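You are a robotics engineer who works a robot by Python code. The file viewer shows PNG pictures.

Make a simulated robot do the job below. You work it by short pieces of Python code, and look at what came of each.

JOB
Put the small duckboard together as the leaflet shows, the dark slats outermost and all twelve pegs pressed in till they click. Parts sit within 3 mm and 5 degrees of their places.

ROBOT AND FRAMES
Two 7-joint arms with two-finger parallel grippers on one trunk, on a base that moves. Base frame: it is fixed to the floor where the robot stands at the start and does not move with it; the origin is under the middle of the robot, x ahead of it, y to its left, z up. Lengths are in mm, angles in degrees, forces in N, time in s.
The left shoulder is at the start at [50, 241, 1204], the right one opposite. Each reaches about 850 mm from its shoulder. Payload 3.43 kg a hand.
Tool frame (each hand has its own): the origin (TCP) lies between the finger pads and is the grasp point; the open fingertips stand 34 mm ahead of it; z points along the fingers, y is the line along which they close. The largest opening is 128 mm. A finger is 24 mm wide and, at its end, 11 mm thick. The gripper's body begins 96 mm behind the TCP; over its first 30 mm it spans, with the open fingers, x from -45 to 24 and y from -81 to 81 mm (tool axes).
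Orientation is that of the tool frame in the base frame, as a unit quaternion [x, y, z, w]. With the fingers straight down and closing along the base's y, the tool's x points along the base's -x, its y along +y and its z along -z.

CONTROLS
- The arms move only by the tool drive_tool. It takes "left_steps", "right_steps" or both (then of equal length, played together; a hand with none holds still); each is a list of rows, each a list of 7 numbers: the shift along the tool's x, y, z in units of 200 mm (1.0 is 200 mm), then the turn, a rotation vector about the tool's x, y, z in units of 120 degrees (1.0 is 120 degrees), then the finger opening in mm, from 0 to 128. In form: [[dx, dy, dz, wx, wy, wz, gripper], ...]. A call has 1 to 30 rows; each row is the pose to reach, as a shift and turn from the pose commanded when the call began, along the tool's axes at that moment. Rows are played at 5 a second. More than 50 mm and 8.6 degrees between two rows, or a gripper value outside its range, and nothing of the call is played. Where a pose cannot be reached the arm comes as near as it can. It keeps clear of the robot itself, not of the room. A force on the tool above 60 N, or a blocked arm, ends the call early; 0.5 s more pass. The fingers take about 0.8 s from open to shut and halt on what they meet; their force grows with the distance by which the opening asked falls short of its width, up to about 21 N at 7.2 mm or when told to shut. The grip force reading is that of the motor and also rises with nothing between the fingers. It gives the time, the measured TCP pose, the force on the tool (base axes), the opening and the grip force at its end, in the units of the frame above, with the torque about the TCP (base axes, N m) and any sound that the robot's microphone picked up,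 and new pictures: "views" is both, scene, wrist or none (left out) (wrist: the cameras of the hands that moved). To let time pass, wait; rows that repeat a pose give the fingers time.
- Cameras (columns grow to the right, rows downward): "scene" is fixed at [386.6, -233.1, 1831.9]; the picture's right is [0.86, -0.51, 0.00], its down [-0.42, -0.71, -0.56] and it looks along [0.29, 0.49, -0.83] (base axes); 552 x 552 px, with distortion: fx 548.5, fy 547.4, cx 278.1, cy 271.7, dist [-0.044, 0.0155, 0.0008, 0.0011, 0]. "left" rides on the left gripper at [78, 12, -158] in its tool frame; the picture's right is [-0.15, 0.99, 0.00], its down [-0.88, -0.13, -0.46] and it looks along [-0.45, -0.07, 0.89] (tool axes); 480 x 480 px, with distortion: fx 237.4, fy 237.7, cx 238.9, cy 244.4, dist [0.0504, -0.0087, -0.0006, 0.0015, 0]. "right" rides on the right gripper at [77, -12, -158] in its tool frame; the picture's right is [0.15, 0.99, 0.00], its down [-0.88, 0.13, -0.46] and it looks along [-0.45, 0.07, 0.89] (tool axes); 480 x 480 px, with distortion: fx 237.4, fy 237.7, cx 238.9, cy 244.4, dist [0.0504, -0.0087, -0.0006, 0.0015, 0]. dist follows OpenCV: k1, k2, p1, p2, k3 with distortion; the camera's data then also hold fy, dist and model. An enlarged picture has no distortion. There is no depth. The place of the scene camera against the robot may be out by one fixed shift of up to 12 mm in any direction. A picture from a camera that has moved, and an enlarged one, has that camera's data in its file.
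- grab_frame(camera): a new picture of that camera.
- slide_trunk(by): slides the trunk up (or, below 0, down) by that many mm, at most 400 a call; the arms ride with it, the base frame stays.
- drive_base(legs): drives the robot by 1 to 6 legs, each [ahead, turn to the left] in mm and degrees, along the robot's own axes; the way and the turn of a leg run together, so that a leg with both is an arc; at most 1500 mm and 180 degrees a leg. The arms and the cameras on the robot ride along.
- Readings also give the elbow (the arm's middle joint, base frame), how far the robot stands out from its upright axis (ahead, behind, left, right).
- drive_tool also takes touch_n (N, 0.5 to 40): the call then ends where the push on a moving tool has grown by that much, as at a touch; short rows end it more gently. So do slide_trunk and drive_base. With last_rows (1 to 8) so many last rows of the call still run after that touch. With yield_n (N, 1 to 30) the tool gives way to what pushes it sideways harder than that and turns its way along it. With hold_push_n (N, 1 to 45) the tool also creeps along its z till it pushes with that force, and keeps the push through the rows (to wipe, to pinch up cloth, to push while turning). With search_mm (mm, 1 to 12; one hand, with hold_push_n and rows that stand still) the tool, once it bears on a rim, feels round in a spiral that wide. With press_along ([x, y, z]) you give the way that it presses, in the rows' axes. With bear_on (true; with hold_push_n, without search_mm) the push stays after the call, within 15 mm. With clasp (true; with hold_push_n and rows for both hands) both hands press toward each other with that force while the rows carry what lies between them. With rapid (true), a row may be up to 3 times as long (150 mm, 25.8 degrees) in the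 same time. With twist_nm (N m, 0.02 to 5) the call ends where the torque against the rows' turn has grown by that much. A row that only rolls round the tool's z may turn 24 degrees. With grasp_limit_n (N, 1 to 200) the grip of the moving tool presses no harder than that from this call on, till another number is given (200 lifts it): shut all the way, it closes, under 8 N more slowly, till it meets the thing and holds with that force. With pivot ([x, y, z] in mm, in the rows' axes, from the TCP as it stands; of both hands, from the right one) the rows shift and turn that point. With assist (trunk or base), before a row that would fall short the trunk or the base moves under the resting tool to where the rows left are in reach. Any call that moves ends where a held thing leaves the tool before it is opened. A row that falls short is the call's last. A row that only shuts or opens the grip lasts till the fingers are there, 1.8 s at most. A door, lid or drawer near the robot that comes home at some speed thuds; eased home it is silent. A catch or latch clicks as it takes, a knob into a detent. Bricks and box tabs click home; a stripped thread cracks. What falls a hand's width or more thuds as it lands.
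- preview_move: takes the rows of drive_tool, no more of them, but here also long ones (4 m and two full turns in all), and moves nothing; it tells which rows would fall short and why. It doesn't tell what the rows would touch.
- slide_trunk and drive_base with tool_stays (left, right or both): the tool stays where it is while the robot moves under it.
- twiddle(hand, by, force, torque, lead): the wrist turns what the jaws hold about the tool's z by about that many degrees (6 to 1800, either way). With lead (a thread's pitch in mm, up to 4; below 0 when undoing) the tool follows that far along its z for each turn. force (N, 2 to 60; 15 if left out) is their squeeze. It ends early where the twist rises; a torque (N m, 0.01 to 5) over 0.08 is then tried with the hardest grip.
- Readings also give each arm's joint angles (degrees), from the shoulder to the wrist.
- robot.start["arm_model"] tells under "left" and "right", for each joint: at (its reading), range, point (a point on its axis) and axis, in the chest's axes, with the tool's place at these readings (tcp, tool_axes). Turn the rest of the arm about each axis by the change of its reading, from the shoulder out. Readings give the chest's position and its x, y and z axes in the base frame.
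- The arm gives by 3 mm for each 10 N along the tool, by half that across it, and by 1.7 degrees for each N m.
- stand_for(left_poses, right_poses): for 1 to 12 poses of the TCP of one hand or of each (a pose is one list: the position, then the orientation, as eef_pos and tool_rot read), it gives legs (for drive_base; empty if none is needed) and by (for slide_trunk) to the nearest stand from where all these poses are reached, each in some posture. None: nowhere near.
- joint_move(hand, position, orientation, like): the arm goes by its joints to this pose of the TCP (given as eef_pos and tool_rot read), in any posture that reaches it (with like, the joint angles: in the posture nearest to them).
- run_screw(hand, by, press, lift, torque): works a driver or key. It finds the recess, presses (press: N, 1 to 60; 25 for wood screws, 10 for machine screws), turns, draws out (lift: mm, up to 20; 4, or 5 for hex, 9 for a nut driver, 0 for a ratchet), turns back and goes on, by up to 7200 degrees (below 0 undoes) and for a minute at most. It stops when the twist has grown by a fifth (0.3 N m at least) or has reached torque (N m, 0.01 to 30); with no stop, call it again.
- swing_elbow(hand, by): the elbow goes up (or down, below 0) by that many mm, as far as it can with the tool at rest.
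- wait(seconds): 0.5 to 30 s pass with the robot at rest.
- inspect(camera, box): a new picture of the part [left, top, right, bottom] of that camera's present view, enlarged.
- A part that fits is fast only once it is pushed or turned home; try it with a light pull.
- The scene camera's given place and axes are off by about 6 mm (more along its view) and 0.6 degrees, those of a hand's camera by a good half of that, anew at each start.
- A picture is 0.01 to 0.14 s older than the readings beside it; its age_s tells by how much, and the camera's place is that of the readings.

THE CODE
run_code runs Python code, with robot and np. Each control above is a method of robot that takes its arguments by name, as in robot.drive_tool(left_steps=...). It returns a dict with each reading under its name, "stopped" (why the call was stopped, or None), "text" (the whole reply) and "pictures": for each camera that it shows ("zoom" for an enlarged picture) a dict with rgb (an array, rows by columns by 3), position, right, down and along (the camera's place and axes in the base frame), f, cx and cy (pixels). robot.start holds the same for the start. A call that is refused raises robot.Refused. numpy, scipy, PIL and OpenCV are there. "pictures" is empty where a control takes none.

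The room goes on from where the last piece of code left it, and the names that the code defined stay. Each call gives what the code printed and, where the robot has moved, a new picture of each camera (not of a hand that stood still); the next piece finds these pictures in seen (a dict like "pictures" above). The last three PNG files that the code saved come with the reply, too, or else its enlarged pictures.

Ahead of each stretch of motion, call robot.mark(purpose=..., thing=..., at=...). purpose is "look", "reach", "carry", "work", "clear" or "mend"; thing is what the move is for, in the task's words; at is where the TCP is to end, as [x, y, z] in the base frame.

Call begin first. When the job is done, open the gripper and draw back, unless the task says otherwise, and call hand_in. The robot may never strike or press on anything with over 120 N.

Request:
begin()

```text
The code runs in /workdir/runs/start0.
t: 0.0
left_eef_pos: [328.7, 377.2, 1232.6]
left_tool_rot: [0.001, 1.0, 0.0, 0.0]
left_force: [-0.8, -0.6, 0.2]
left_ft_torque: [-0.03, 0.0, 0.05]
left_width: 128.2
left_grasp_force: 0.0
left_joint angles: [3.7, 127.6, 20.9, 104.0, 133.2, -100.7, 24.2]
left_elbow: [56.9, 482.5, 1399.0]
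right_eef_pos: [304.1, 4.7, 1205.1]
right_tool_rot: [0.001, 1.0, 0.0, 0.0]
right_force: [0.0, -0.2, 0.7]
right_ft_torque: [0.03, -0.04, -0.02]
right_width: 127.8
right_grasp_force: 0.0
right_joint angles: [110.6, 8.5, -65.5, 99.1, -63.6, 111.9, -79.6]
right_elbow: [337.5, -270.4, 1320.4]
trunk travel left (down, up): [-375.0, 26.0]
robot x, y, heading: [1.2, -1.7, 0.2]
stands out: [400.0, 280.0, 556.0, 326.0]
chest position: [-0.1, 1.3, 1203.8]
chest axes: [[1.0, 0.0, 0.0], [0.0, 1.0, 0.0], [0.0, 0.0, 1.0]]
at 0 s; pictures: scene, right, left
```

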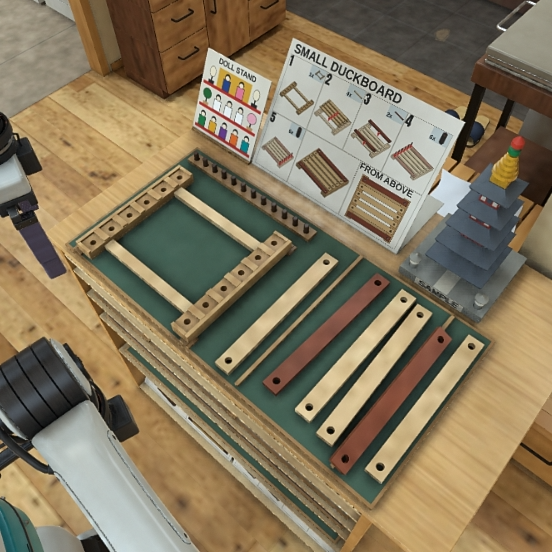

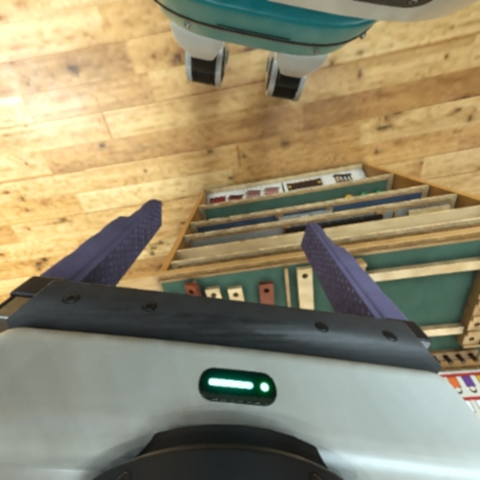

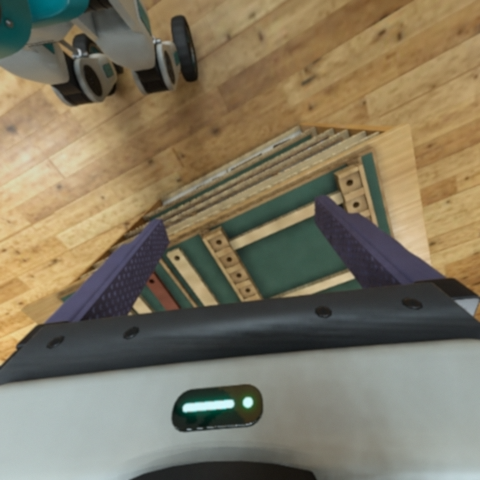

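```python
from PIL import Image
import cv2
print(robot.start.keys())
print({k:(v if k!='rgb' else v.shape) for k,v in robot.start['pictures']['scene'].items()})
def save(p,name):
    Image.fromarray(np.asarray(p['rgb']).astype('uint8')).save(name)
z=robot.inspect(camera='scene',box=[250,30,470,250]); print(z['text']); 
print({k:(v if k!='rgb' else v.shape) for k,v in z['pictures']['zoom'].items()})
save(z['pictures']['zoom'],'a.png')
z=robot.inspect(camera='scene',box=[60,130,330,400]); save(z['pictures']['zoom'],'b.png')
z=robot.inspect(camera='scene',box=[210,230,500,520]); save(z['pictures']['zoom'],'c.png')
```

```text
dict_keys(['stopped', 'text', 't', 'left_eef_pos', 'left_tool_rot', 'left_force', 'left_ft_torque', 'left_width', 'left_grasp_force', 'left_joint angles', 'left_elbow', 'right_eef_pos', 'right_tool_rot', 'right_force', 'right_ft_torque', 'right_width', 'right_grasp_force', 'right_joint angles', 'right_elbow', 'trunk travel left (down, up)', 'robot x, y, heading', 'stands out', 'chest position', 'chest axes', 'pictures', 'arm_model'])
{'position': array([ 386.6, -233.1, 1831.9]), 'right': array([ 0.8618, -0.5072,  0.    ]), 'down': array([-0.4188, -0.7115, -0.5642]), 'along': array([ 0.2862,  0.4862, -0.8256]), 'f': 548.5, 'cx': 278.1, 'cy': 271.7, 'fy': 547.4, 'dist': array([-0.044 ,  0.0155,  0.0008,  0.0011,  0.    ]), 'model': 'radial', 'age_s': 0.126, 'rgb': (552, 552, 3)}
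2.47 times; it has an f, cx and cy of its own
{'position': array([ 386.6, -233.1, 1831.9]), 'right': array([ 0.8618, -0.5072,  0.    ]), 'down': array([-0.4188, -0.7115, -0.5642]), 'along': array([ 0.2862,  0.4862, -0.8256]), 'f': 1353.7, 'cx': 71.5, 'cy': 605.6, 'age_s': 0.126, 'rgb': (552, 552, 3)}
at 0 s; pictures: a.png, b.png, c.png
```

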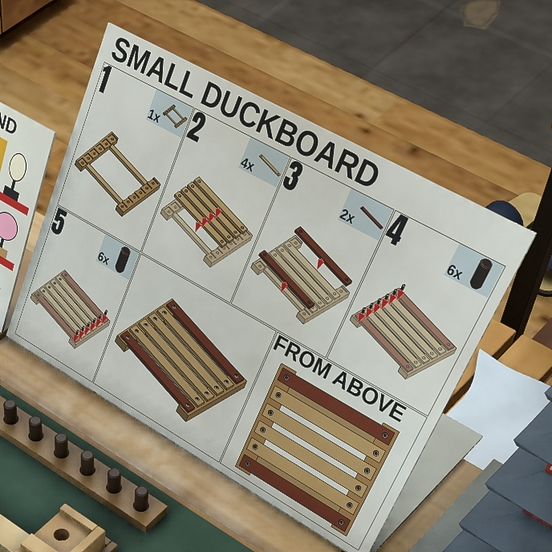

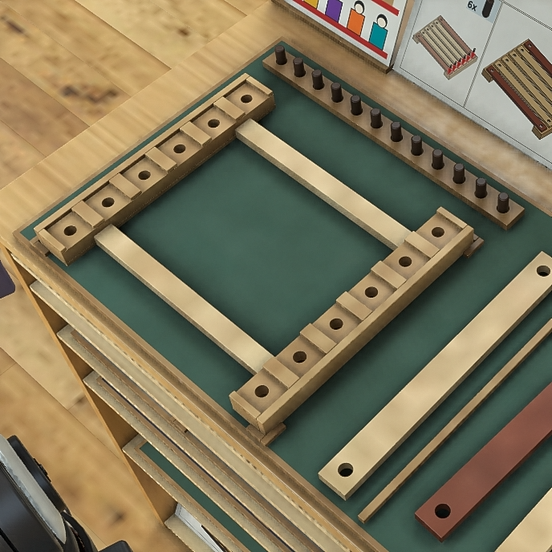

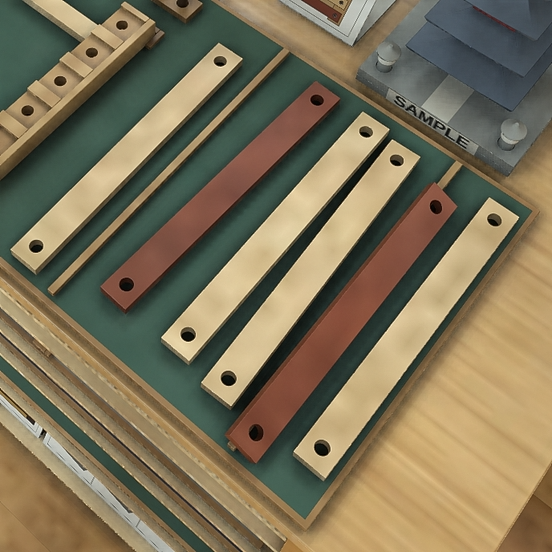

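```python
def zoom(cam,box,name,up=1):
    z=robot.inspect(camera=cam,box=box); p=z['pictures']['zoom']
    im=Image.fromarray(np.asarray(p['rgb']).astype('uint8'))
    if up!=1: im=im.resize((int(im.width*up),int(im.height*up)),Image.LANCZOS)
    im.save(name); return p
zoom('scene',[270,55,360,145],'a.png',1.6)
zoom('scene',[345,85,455,195],'b.png',1.6)
zoom('scene',[250,110,360,220],'c.png',1.6)
```

```text
at 0 s; pictures: a.png, b.png, c.png
```

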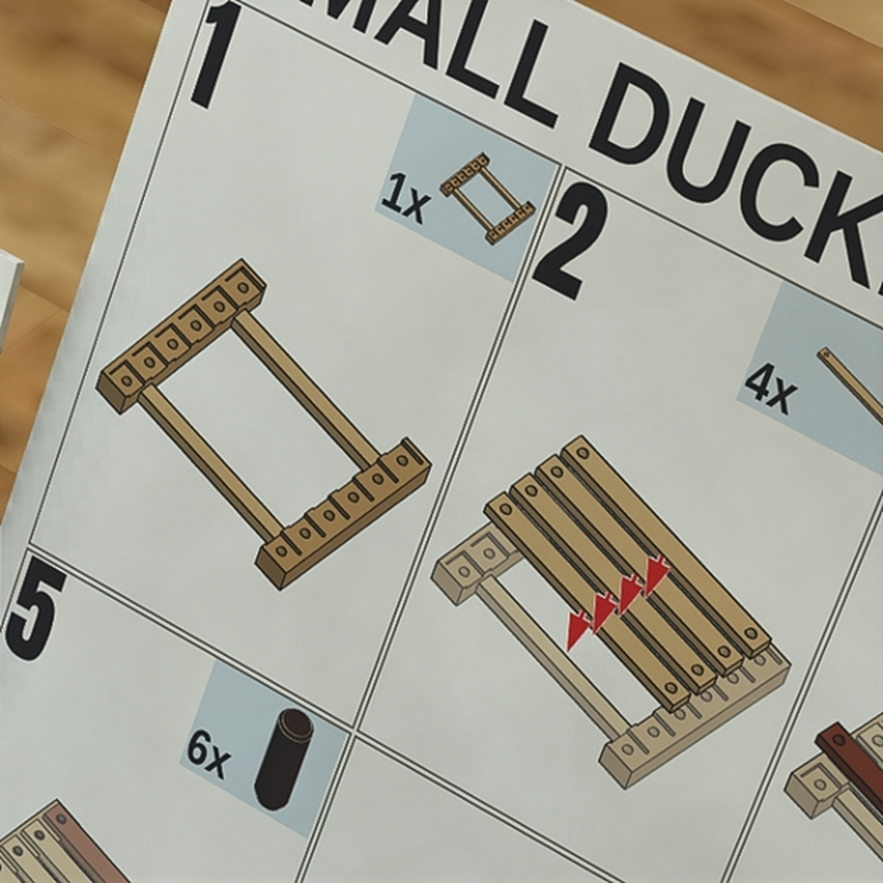

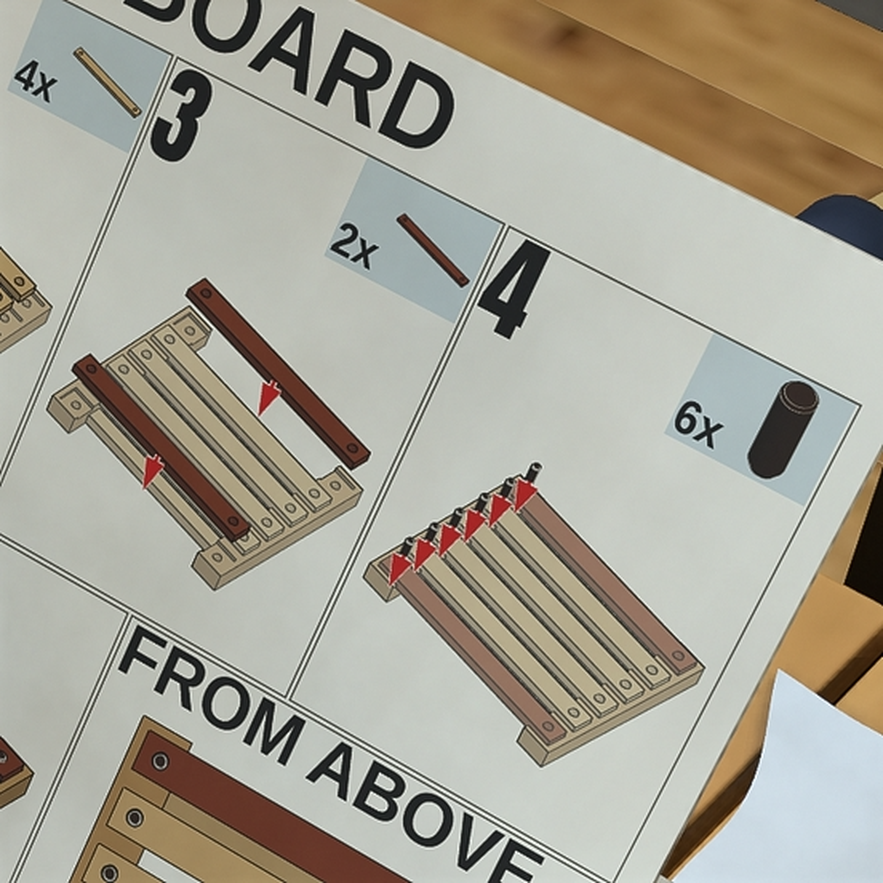

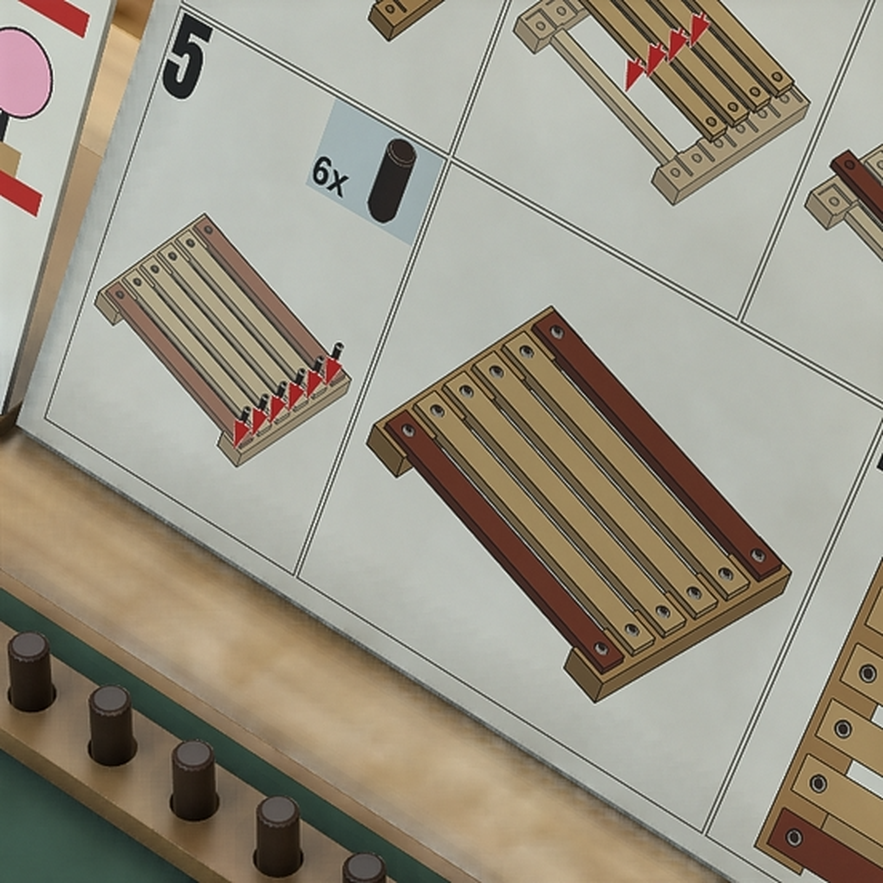

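```python
zoom('scene',[180,140,260,220],'a.png',1.6)
zoom('scene',[240,180,330,270],'b.png',1.6)
zoom('scene',[160,260,250,350],'c.png',1.6)
```

```text
at 0 s; pictures: a.png, b.png, c.png
```

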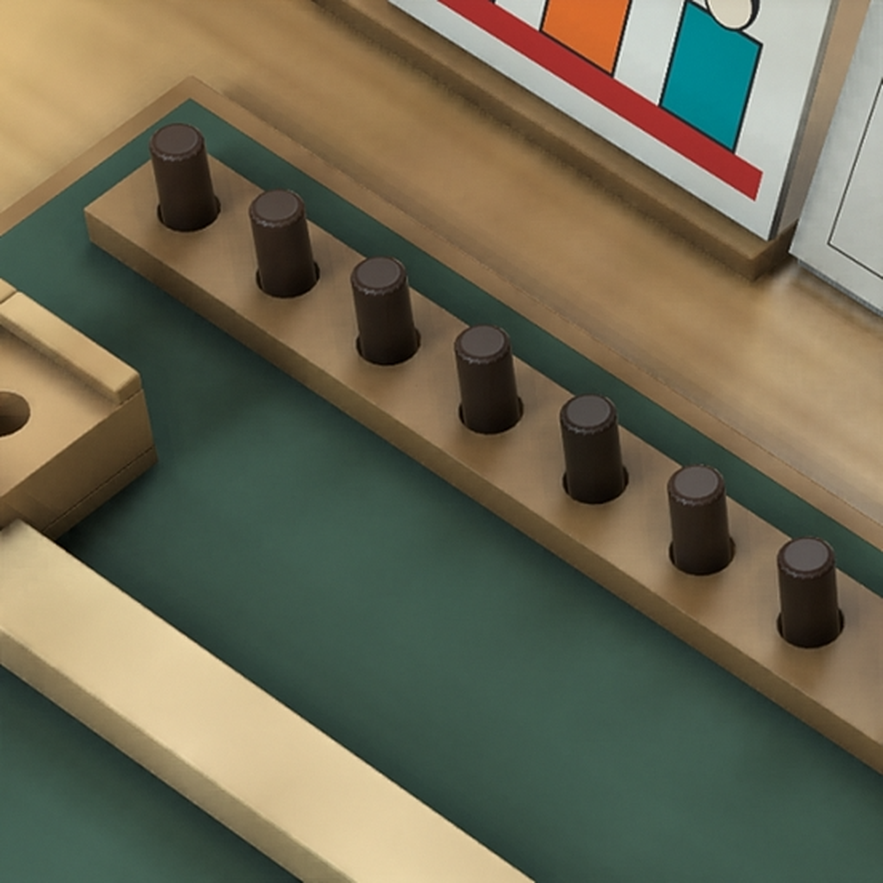

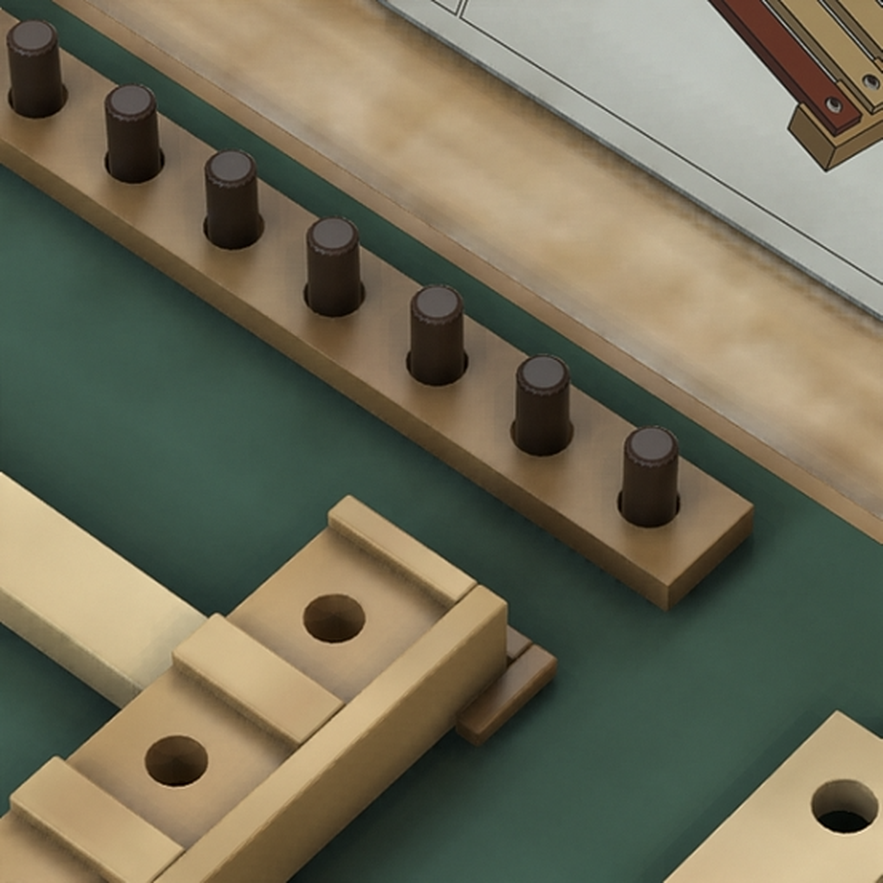

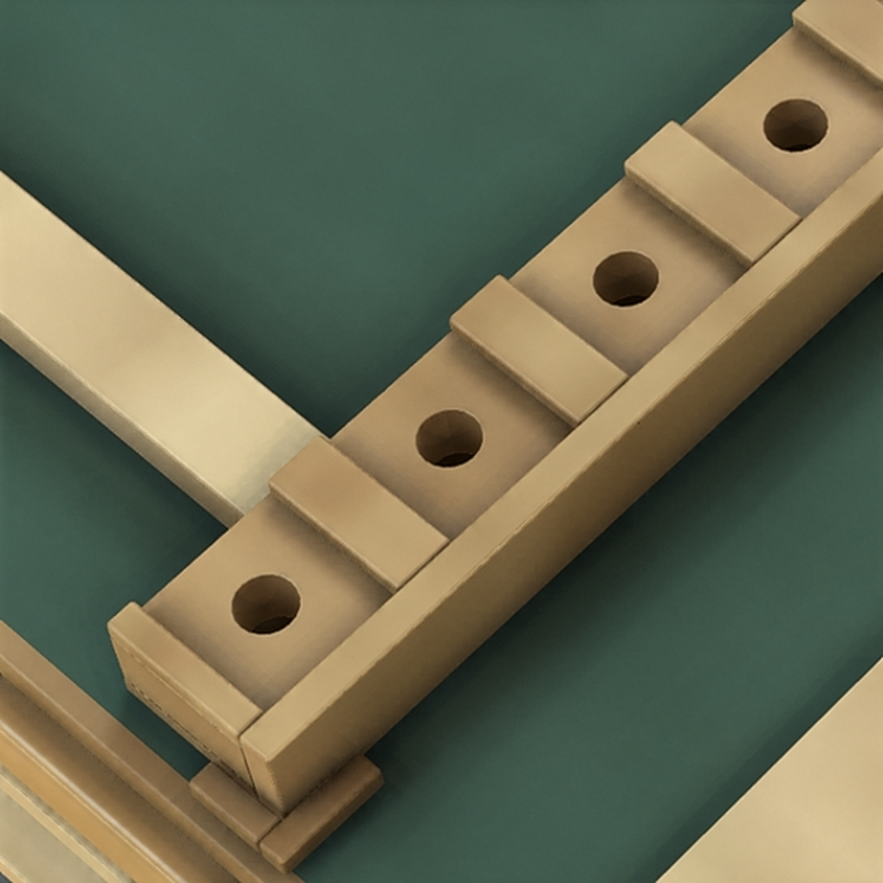

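```python
zoom('scene',[60,185,150,275],'a.png',1.6)
zoom('scene',[125,145,215,235],'b.png',1.6)
zoom('scene',[285,385,415,515],'c.png',1.6)
```

```text
at 0 s; pictures: a.png, b.png, c.png
```

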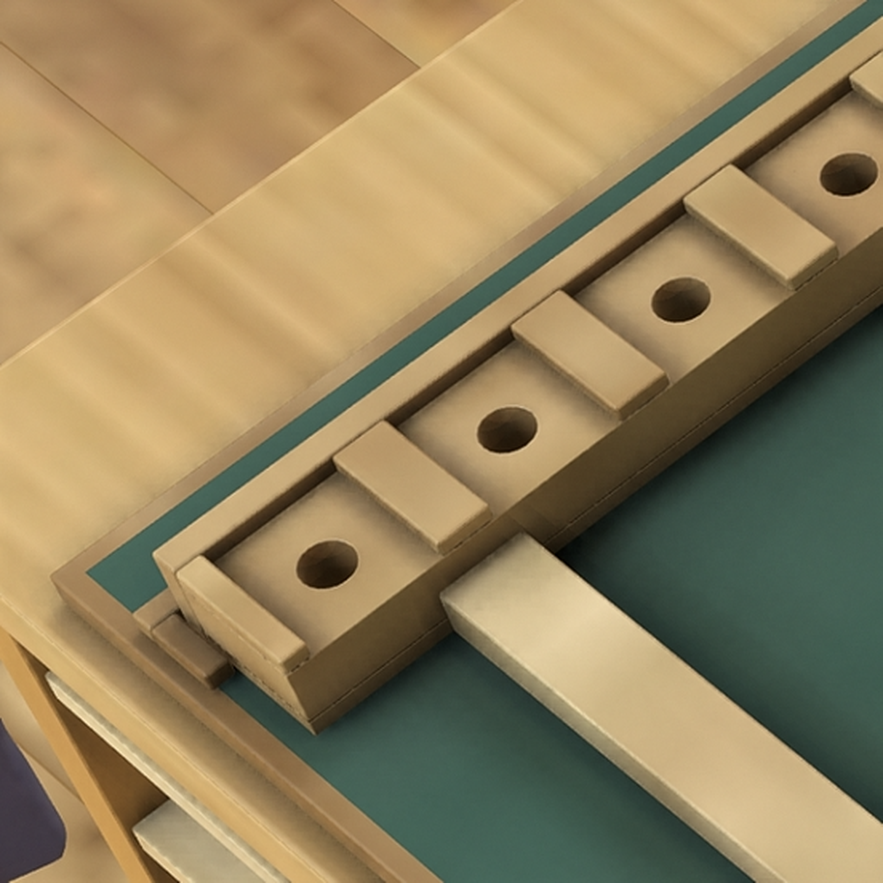

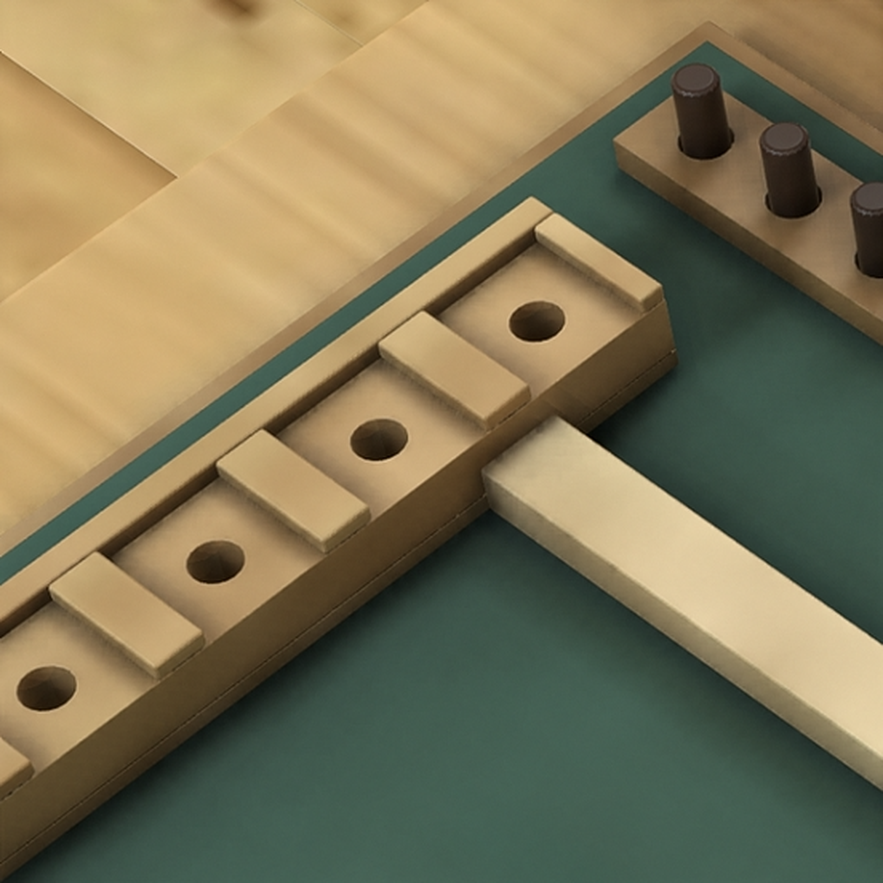

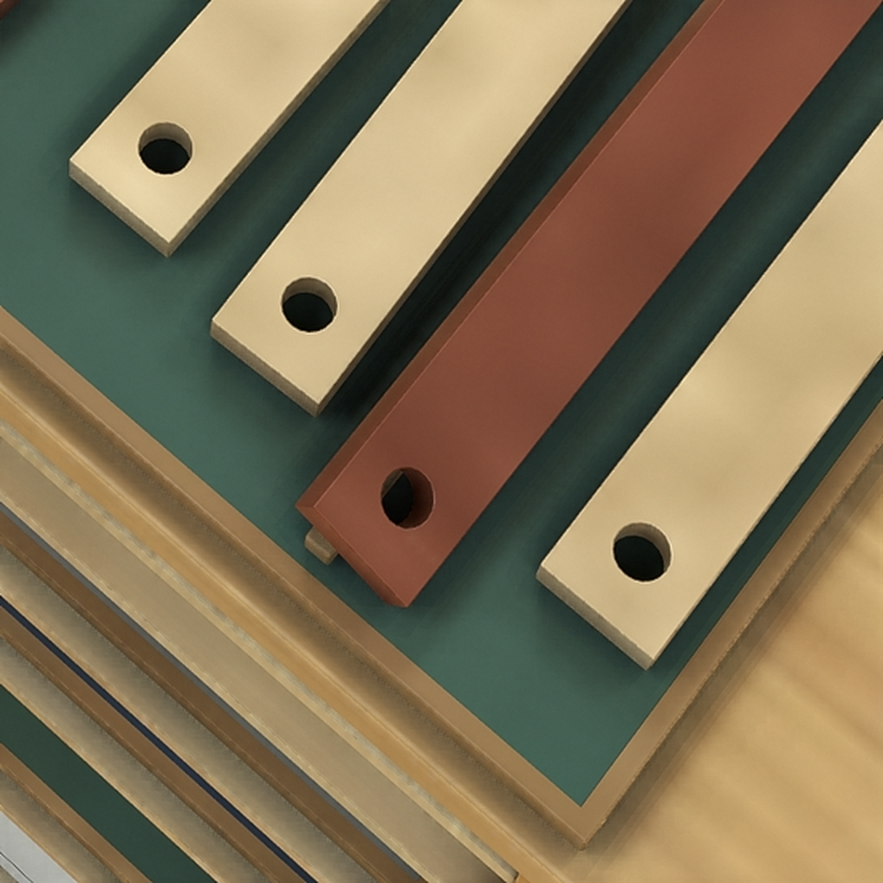

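```python
zoom('scene',[380,275,500,395],'a.png',1.6)
zoom('scene',[205,320,325,440],'b.png',1.6)
zoom('scene',[330,160,420,250],'c.png',1.6)
```

```text
at 0 s; pictures: a.png, b.png, c.png
```

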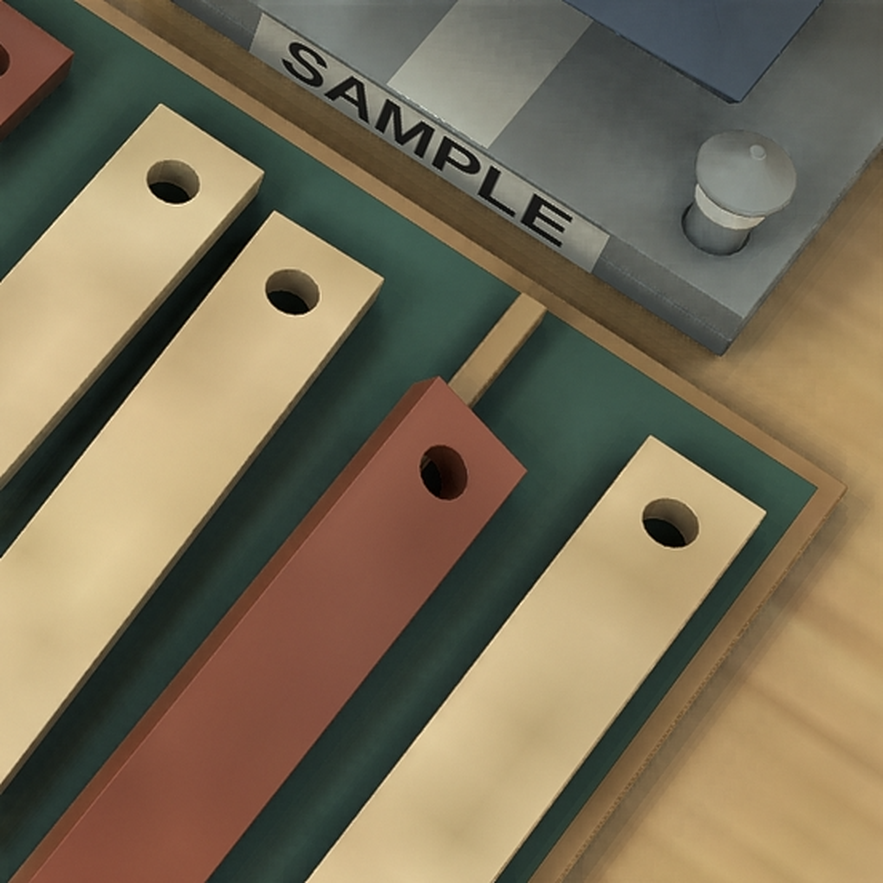

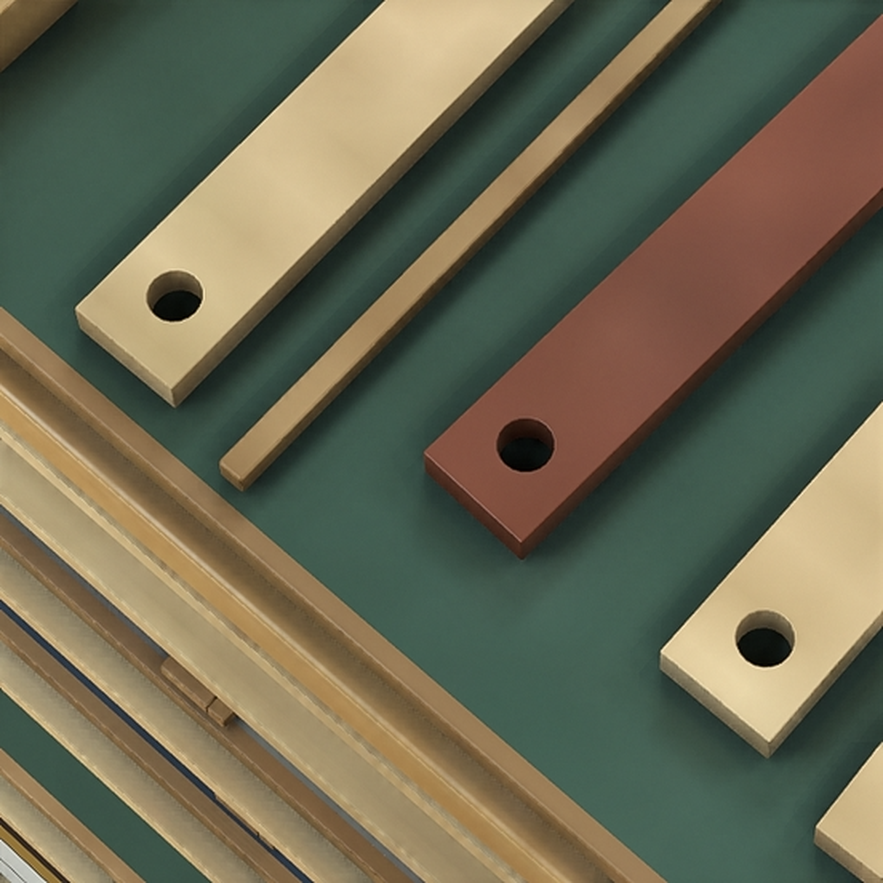

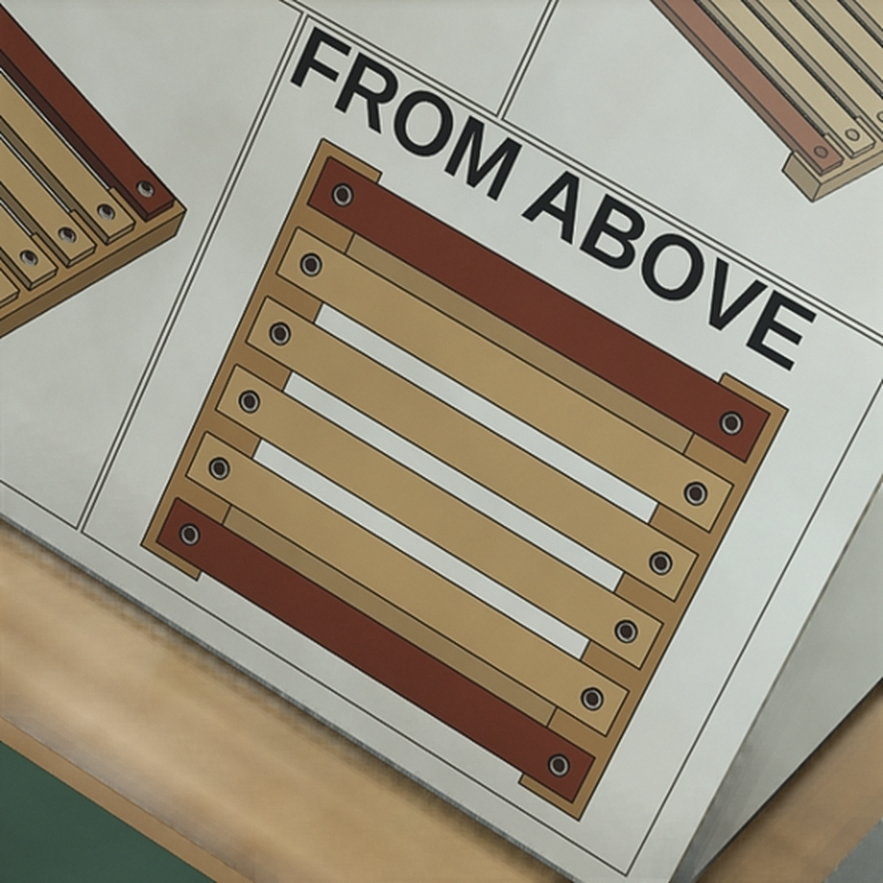

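```python
from scipy.spatial.transform import Rotation as Rot
from scipy.optimize import least_squares
np.set_printoptions(precision=2,suppress=True,linewidth=160)
def ray(p,u,v):
    f=p['f'];fy=p.get('fy',f)
    if 'dist' in p and p['dist'] is not None:
        K=np.array([[f,0,p['cx']],[0,fy,p['cy']],[0,0,1.]])
        x,y=cv2.undistortPoints(np.array([[[u,v]]],float),K,np.array(p['dist'],float))[0,0]
    else: x=(u-p['cx'])/f;y=(v-p['cy'])/fy
    d=np.array(p['right'])*x+np.array(p['down'])*y+np.array(p['along'])
    return np.array(p['position'],float),d/np.linalg.norm(d)
def onz(p,u,v,z):
    o,d=ray(p,u,v);return o+d*(z-o[2])/d[2]
def proj(p,X):
    X=np.atleast_2d(X)-np.array(p['position'])
    c=np.stack([X@p['right'],X@p['down'],X@p['along']],1)
    x=c[:,0]/c[:,2];y=c[:,1]/c[:,2]
    if 'dist' in p and p['dist'] is not None:
        k1,k2,p1,p2,k3=p['dist'];r2=x*x+y*y;g=1+k1*r2+k2*r2**2+k3*r2**3
        x,y=x*g+2*p1*x*y+p2*(r2+2*x*x),y*g+p1*(r2+2*y*y)+2*p2*x*y
    return np.stack([p['f']*x+p['cx'],p.get('fy',p['f'])*y+p['cy']],1)
def tri(rays):
    A=np.zeros((3,3));b=np.zeros(3)
    for o,d in rays:
        M=np.eye(3)-np.outer(d,d);A+=M;b+=M@o
    X=np.linalg.solve(A,b)
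    return X,[np.linalg.norm(np.cross(X-o,d)) for o,d in rays]
pL=zoom('left',[150,140,400,390],'a.png',1.6)
pR=zoom('right',[160,200,340,380],'b.png',1.6)
print({k:(v if k!='rgb' else v.shape) for k,v in pL.items()})
print({k:(v if k!='rgb' else v.shape) for k,v in pR.items()})
print(robot.start['arm_model'])
```

```text
{'position': array([ 250. ,  387.8, 1390.2]), 'right': array([ 0.15,  0.99, -0.  ]), 'down': array([ 0.88, -0.13,  0.46]), 'along': array([ 0.45, -0.07, -0.89]), 'f': 463.1, 'cx': 172.6, 'cy': 201.1, 'age_s': 0.127, 'rgb': (480, 480, 3)}
{'position': array([ 227.1,   -7. , 1360.9]), 'right': array([-0.15,  0.99,  0.  ]), 'down': array([0.88, 0.13, 0.45]), 'along': array([ 0.45,  0.07, -0.89]), 'f': 638.9, 'cx': 211.0, 'cy': 119.7, 'age_s': 0.122, 'rgb': (480, 480, 3)}
{'left': {'at': [3.73, 127.56, 20.92, 103.99, 133.25, -100.7, 24.22], 'range': [[-66.0, 170.0], [-23.0, 147.0], [-147.0, 147.0], [2.0, 144.0], [-164.0, 164.0], [-115.0, 115.0], [-172.0, 172.0]], 'point': [[50.0, 176.8, 0.0], [50.0, 241.2, 0.0], [46.3, 314.9, 56.6], [56.0, 482.5, 195.4], [145.6, 458.2, 226.8], [328.5, 376.0, 264.7], [328.5, 376.0, 209.7]], 'axis': [[0.0, -1.0, 0.0], [0.9979, 0.0, 0.0651], [0.0397, -0.7927, -0.6083], [0.4045, 0.5694, -0.7156], [-0.8962, 0.4028, -0.186], [-0.41, -0.9121, 0.0], [-0.0002, 0.0001, 1.0]], 'slides': [False, False, False, False, False, False, False], 'tcp': [328.5, 376.0, 28.7], 'tool_axes': [[-1.0, -0.0004, -0.0002], [-0.0004, 1.0, -0.0001], [0.0002, -0.0001, -1.0]]}, 'right': {'at': [110.59, 8.48, -65.53, 99.14, -63.6, 111.93, -79.62], 'range': [[-66.0, 170.0], [-23.0, 147.0], [-147.0, 147.0], [2.0, 144.0], [-164.0, 164.0], [-115.0, 115.0], [-172.0, 172.0]], 'point': [[50.0, -176.7, 0.0], [50.0, -241.1, 0.0], [136.1, -254.9, 32.4], [336.6, -268.8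, 116.6], [338.8, -181.3, 160.7], [304.8, 4.8, 237.1], [304.8, 4.8, 182.1]], 'axis': [[0.0, -1.0, 0.0], [0.3518, 0.0, -0.9361], [0.9259, -0.1474, 0.3479], [-0.3773, -0.4097, 0.8305], [-0.1669, 0.9122, 0.3742], [-0.9837, -0.1799, -0.0002], [0.0001, 0.0008, -1.0]], 'slides': [False, False, False, False, False, False, False], 'tcp': [304.8, 5.0, 1.1], 'tool_axes': [[-1.0, 0.0003, -0.0001], [0.0003, 1.0, 0.0008], [0.0001, 0.0008, -1.0]]}}
at 0 s; pictures: a.png, b.png
```

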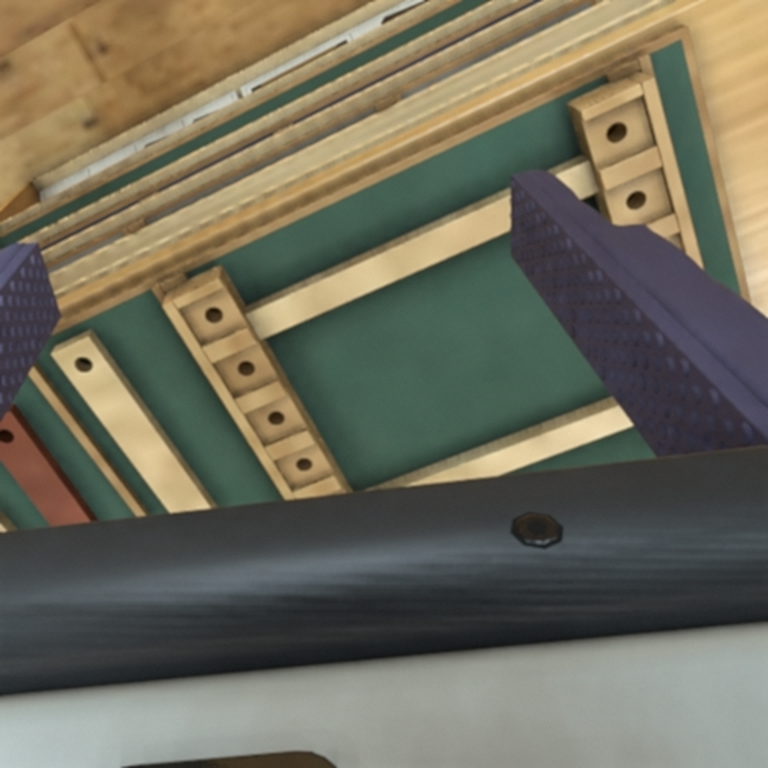

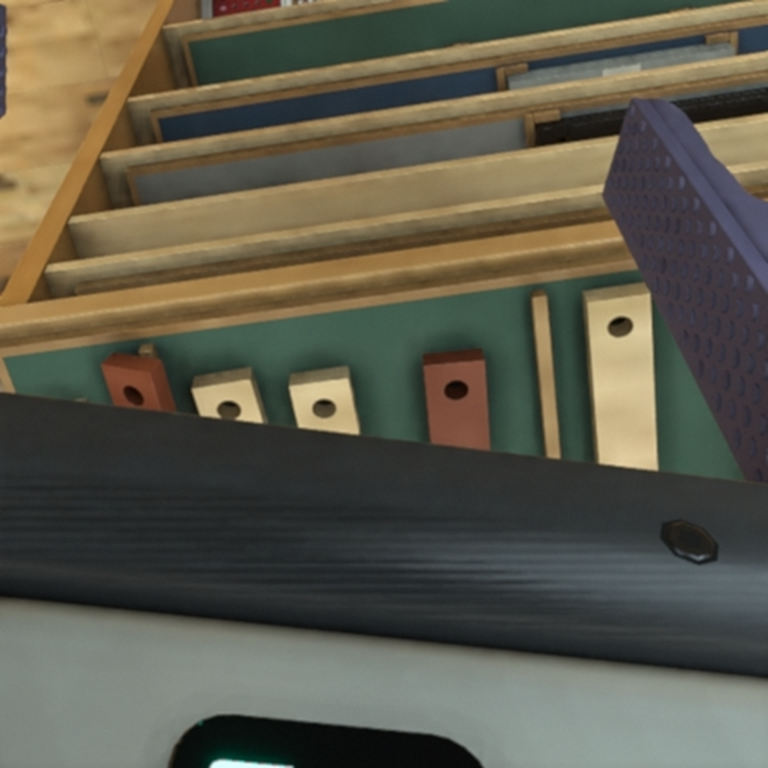

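```python
S0=robot.start['pictures']['scene']
def Z(cam,box): return robot.inspect(camera=cam,box=box)['pictures']['zoom']
zb=Z('scene',[205,320,325,440]); zc=Z('scene',[285,385,415,515]); zd=Z('scene',[160,260,250,350]); ze=Z('scene',[60,185,150,275])
def r16(p,u,v): return ray(p,(u+.5)/1.6-.5,(v+.5)/1.6-.5)
print('slat1',tri([r16(zb,174,296),r16(pL,84,364),r16(pR,620,326)]))
print(tri([r16(zb,174,296),r16(pL,84,364)]),tri([r16(zb,174,296),r16(pR,620,326)]),tri([r16(pL,84,364),r16(pR,620,326)]))
print('dark1',tri([r16(zb,525,445),r16(pR,456,389)]))
print('slat2',tri([r16(zb,765,638),r16(pR,324,408)]))
print('slat3',tri([r16(zc,309,304),r16(pR,229,409)]))
print('dark2',tri([r16(zc,407,497),r16(pR,133,394)]))
for a,b in zip([(266,604),(449,438),(626,278),(796,125)],[(213,315),(246,368),(276,418),(304,464)]):
    print('R',tri([r16(zd,*a),r16(pL,*b)]))
for a,b in zip([(327,564),(507,429)],[(616,131),(636,200)]):
    print('L',tri([r16(ze,*a),r16(pL,*b)]))
```

```text
slat1 (array([526.43, 195.44, 886.43]), [np.float64(4.382097266744145), np.float64(5.2740460546296895), np.float64(1.305872706223318)])
(array([526.64, 194.94, 884.88]), [np.float64(4.76997887222183), np.float64(4.769978872221778)]) (array([531.82, 199.9 , 879.38]), [np.float64(0.1045589963736131), np.float64(0.10455899637361021)]) (array([521.88, 194.86, 890.12]), [np.float64(2.636373518945586), np.float64(2.636373518945716)])
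dark1 (array([589.19, 117.32, 879.56]), [np.float64(0.8615983087693038), np.float64(0.8615983087692645)])
slat2 (array([614.08,  42.95, 880.26]), [np.float64(1.34802487799871), np.float64(1.3480248779987143)])
slat3 (array([623.73, -12.37, 879.68]), [np.float64(1.7295544761337815), np.float64(1.7295544761337251)])
dark2 (array([615.69, -68.11, 886.45]), [np.float64(2.2087347170566645), np.float64(2.2087347170566813)])
R (array([494.56, 305.45, 893.09]), [np.float64(4.469494557375596), np.float64(4.46949455737559)])
R (array([543.89, 322.17, 892.15]), [np.float64(3.9461717133280425), np.float64(3.9461717133279195)])
R (array([593.31, 338.37, 892.29]), [np.float64(3.4214938860662834), np.float64(3.4214938860662607)])
R (array([642.57, 354.68, 892.  ]), [np.float64(3.000865267365721), np.float64(3.000865267365502)])
L (array([403.59, 605.84, 871.38]), [np.float64(3.1578240602384), np.float64(3.1578240602383545)])
L (array([454.27, 621.51, 873.53]), [np.float64(1.7289511657889154), np.float64(1.7289511657887198)])
at 0 s; pictures: 020_zoom.png, 021_zoom.png, 022_zoom.png
```

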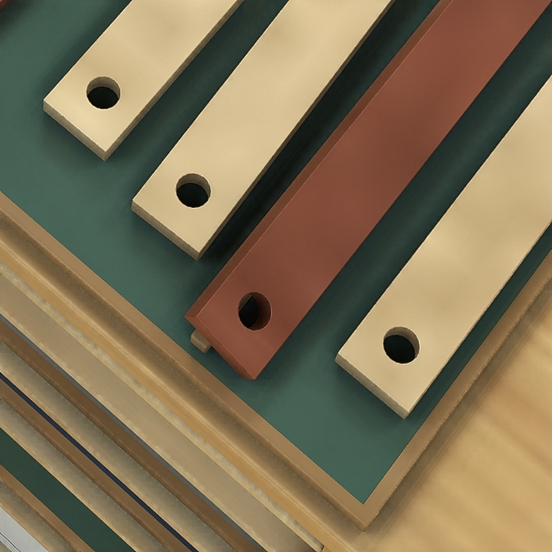

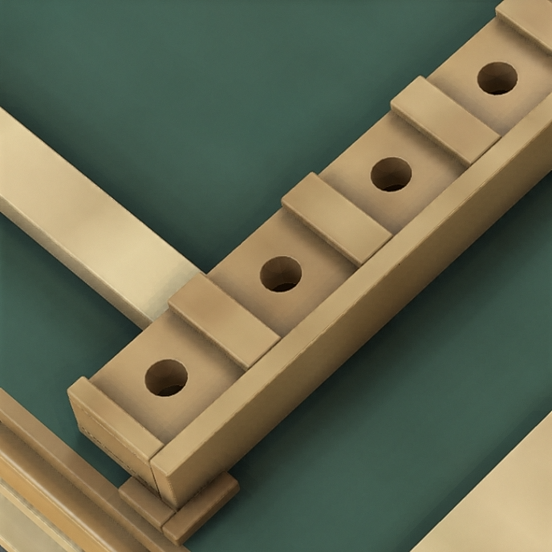

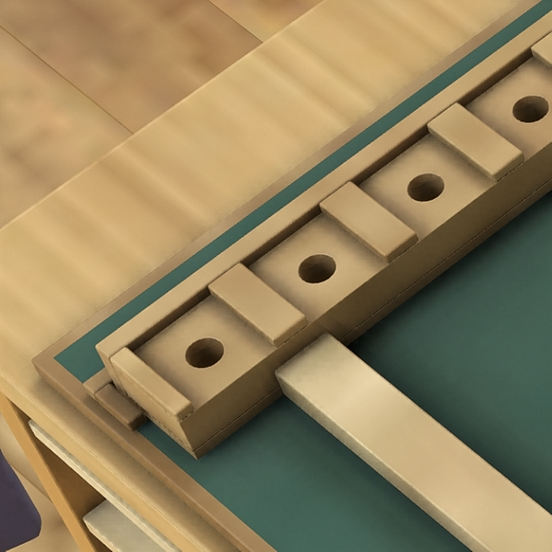

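```python
def tiles(cam='scene',x0=50,x1=510,y0=130,y1=520,s=92,ov=8):
    T=[]
    for yy in range(y0,y1,s-ov):
        for xx in range(x0,x1,s-ov):
            b=[min(xx,551-s),min(yy,551-s)];b+= [b[0]+s,b[1]+s]
            T.append(Z(cam,b))
    return T
def ortho(T,c,ang,w,h,z,res=0.5):
    # picture: up = direction ang (deg), left = ang+90
    a=np.radians(ang);ex=np.array([np.cos(a),np.sin(a),0]);ey=np.array([-np.sin(a),np.cos(a),0])
    W,H=int(w/res),int(h/res)
    U,V=np.meshgrid(np.arange(W),np.arange(H))
    X=np.array([c[0],c[1],z])+ex*((H/2-V)*res)[...,None]+ey*((W/2-U)*res)[...,None]
    out=np.zeros((H,W,3),np.uint8);best=np.full((H,W),-1.)
    for p in T:
        uv=proj(p,X.reshape(-1,3)).reshape(H,W,2).astype('float32')
        n=p['rgb'].shape
        m=np.minimum(np.minimum(uv[...,0],n[1]-1-uv[...,0]),np.minimum(uv[...,1],n[0]-1-uv[...,1]))
        k=(m>0)&(m>best)
        if k.any():
            im=cv2.remap(np.asarray(p['rgb']).astype('uint8'),uv[...,0],uv[...,1],cv2.INTER_LINEAR)
            out[k]=im[k];best[k]=m[k]
    f=lambda u,v:np.array([c[0],c[1],z])+ex*(H/2-v)*res+ey*(W/2-u)*res
    return out,f
T0=tiles()
im,f=ortho(T0,[700,280],18.4,1000,560,880,0.7)
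Image.fromarray(im).save('a.png');print(im.shape)
```

```text
(800, 1428, 3)
at 0 s; pictures: a.png
```

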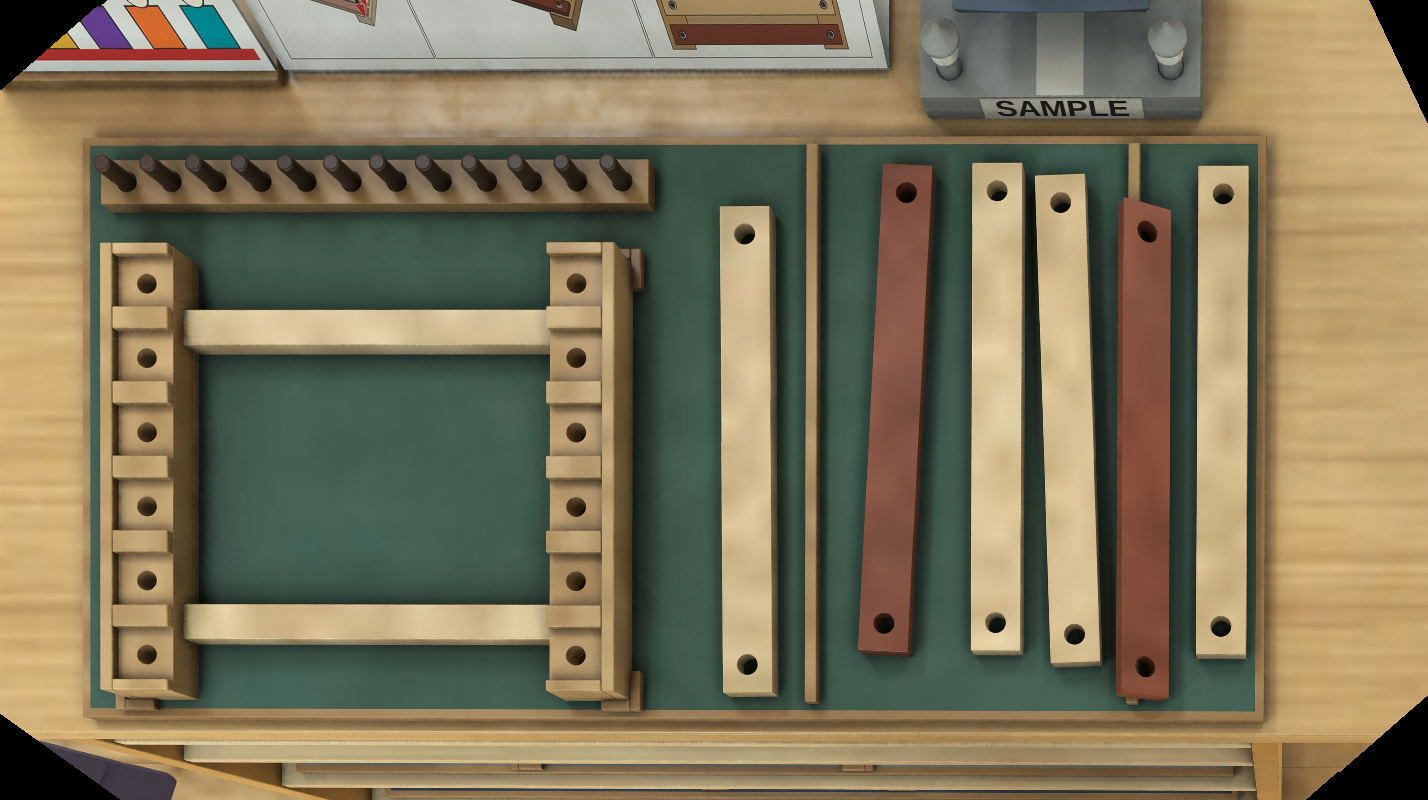

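```python
A0=np.radians(18.4);EX=np.array([np.cos(A0),np.sin(A0),0]);EY=np.array([-np.sin(A0),np.cos(A0),0]);EZ=np.array([0,0,1.])
def W(u,v,z): return EX*u+EY*v+EZ*z
def UV(X): X=np.asarray(X);return np.stack([X@EX,X@EY,X@EZ],-1)
RD=Rot.from_quat([0,1,0,0])
def ori(yaw,lean=0,roll=0):
    # yaw relative to table axes; lean>0: fingers point forward (tool -x side)
    return Rot.from_euler('z',np.degrees(A0)+yaw,degrees=True)*Rot.from_euler('y',-lean,degrees=True)*Rot.from_euler('x',roll,degrees=True)*RD
def pose(u,v,z,yaw=0,lean=0): return list(W(u,v,z))+list(ori(yaw,lean).as_quat())
for n,px in dict(Ln=(147,654),Lf=(147,284),Rn=(576,655),Rf=(576,284),s1=(746,449),d1=(895,408),s2=(996,407),s3=(1067,418),d2=(1146,449),s4=(1222,410),p0=(126,182),p11=(620,182),edge=(700,738),leaf=(600,70),pag=(1060,120)).items():
    print(n,UV(f(*px)))
print('cam',UV(S0['position']))
pr=robot.start['pictures']['right'];pl=robot.start['pictures']['left']
for p,px in [(pr,(205,83)),(pr,(286,99)),(pl,(85,102)),(pl,(155,92)),(pl,(186,80))]:
    print([onz(p,*px,z) for z in (40,100)])
zoom('right',[130,0,390,260],'a.png',1.5);zoom('left',[0,0,240,240],'b.png',1.5)
for nm,ps in dict(pegs=[pose(910,460,915),pose(910,110,915),pose(575,440,930),pose(575,140,930)],slats=[pose(745,-311,900),pose(720,21,900),pose(835,291,920,-90),pose(575,291,920,-90)]).items():
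    print(nm,robot.stand_for(left_poses=ps))
```

```text
Ln [574.79 441.63 880.  ]
Lf [833.79 441.63 880.  ]
Rn [574.09 141.33 880.  ]
Rf [833.79 141.33 880.  ]
s1 [718.29  22.33 880.  ]
d1 [746.99 -81.97 880.  ]
s2 [ 747.69 -152.67  880.  ]
s3 [ 739.99 -202.37  880.  ]
d2 [ 718.29 -257.67  880.  ]
s4 [ 745.59 -310.87  880.  ]
p0 [905.19 456.33 880.  ]
p11 [905.19 110.53 880.  ]
edge [515.99  54.53 880.  ]
leaf [983.59 124.53 880.  ]
pag [ 948.59 -197.47  880.  ]
cam [ 293.26 -343.21 1831.9 ]
[array([  99.58, -181.77,   40.  ]), array([ 105.38, -173.83,  100.  ])]
[array([106.05, 199.  ,  40.  ]), array([111.55, 189.64, 100.  ])]
[array([  73.95, -331.27,   40.  ]), array([  81.77, -299.32,  100.  ])]
[array([78.61, 10.7 , 40.  ]), array([ 86.23,  27.45, 100.  ])]
[array([ 54.06, 167.33,  40.  ]), array([ 62.77, 177.13, 100.  ])]
pegs {'stopped': None, 'text': 'legs: [[0.0, 56.3], [270.4, 0.0], [0.0, -86.3]]\nby: -200.0', 'legs': [[0.0, 56.3], [270.4, 0.0], [0.0, -86.3]], 'by': -200.0, 'pictures': {}}
slats {'stopped': None, 'text': 'legs: [[225.0, 0.0], [0.0, -30.0]]\nby: 0.0', 'legs': [[225.0, 0.0], [0.0, -30.0]], 'by': 0.0, 'pictures': {}}
at 0 s; pictures: scene, a.png, b.png
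```

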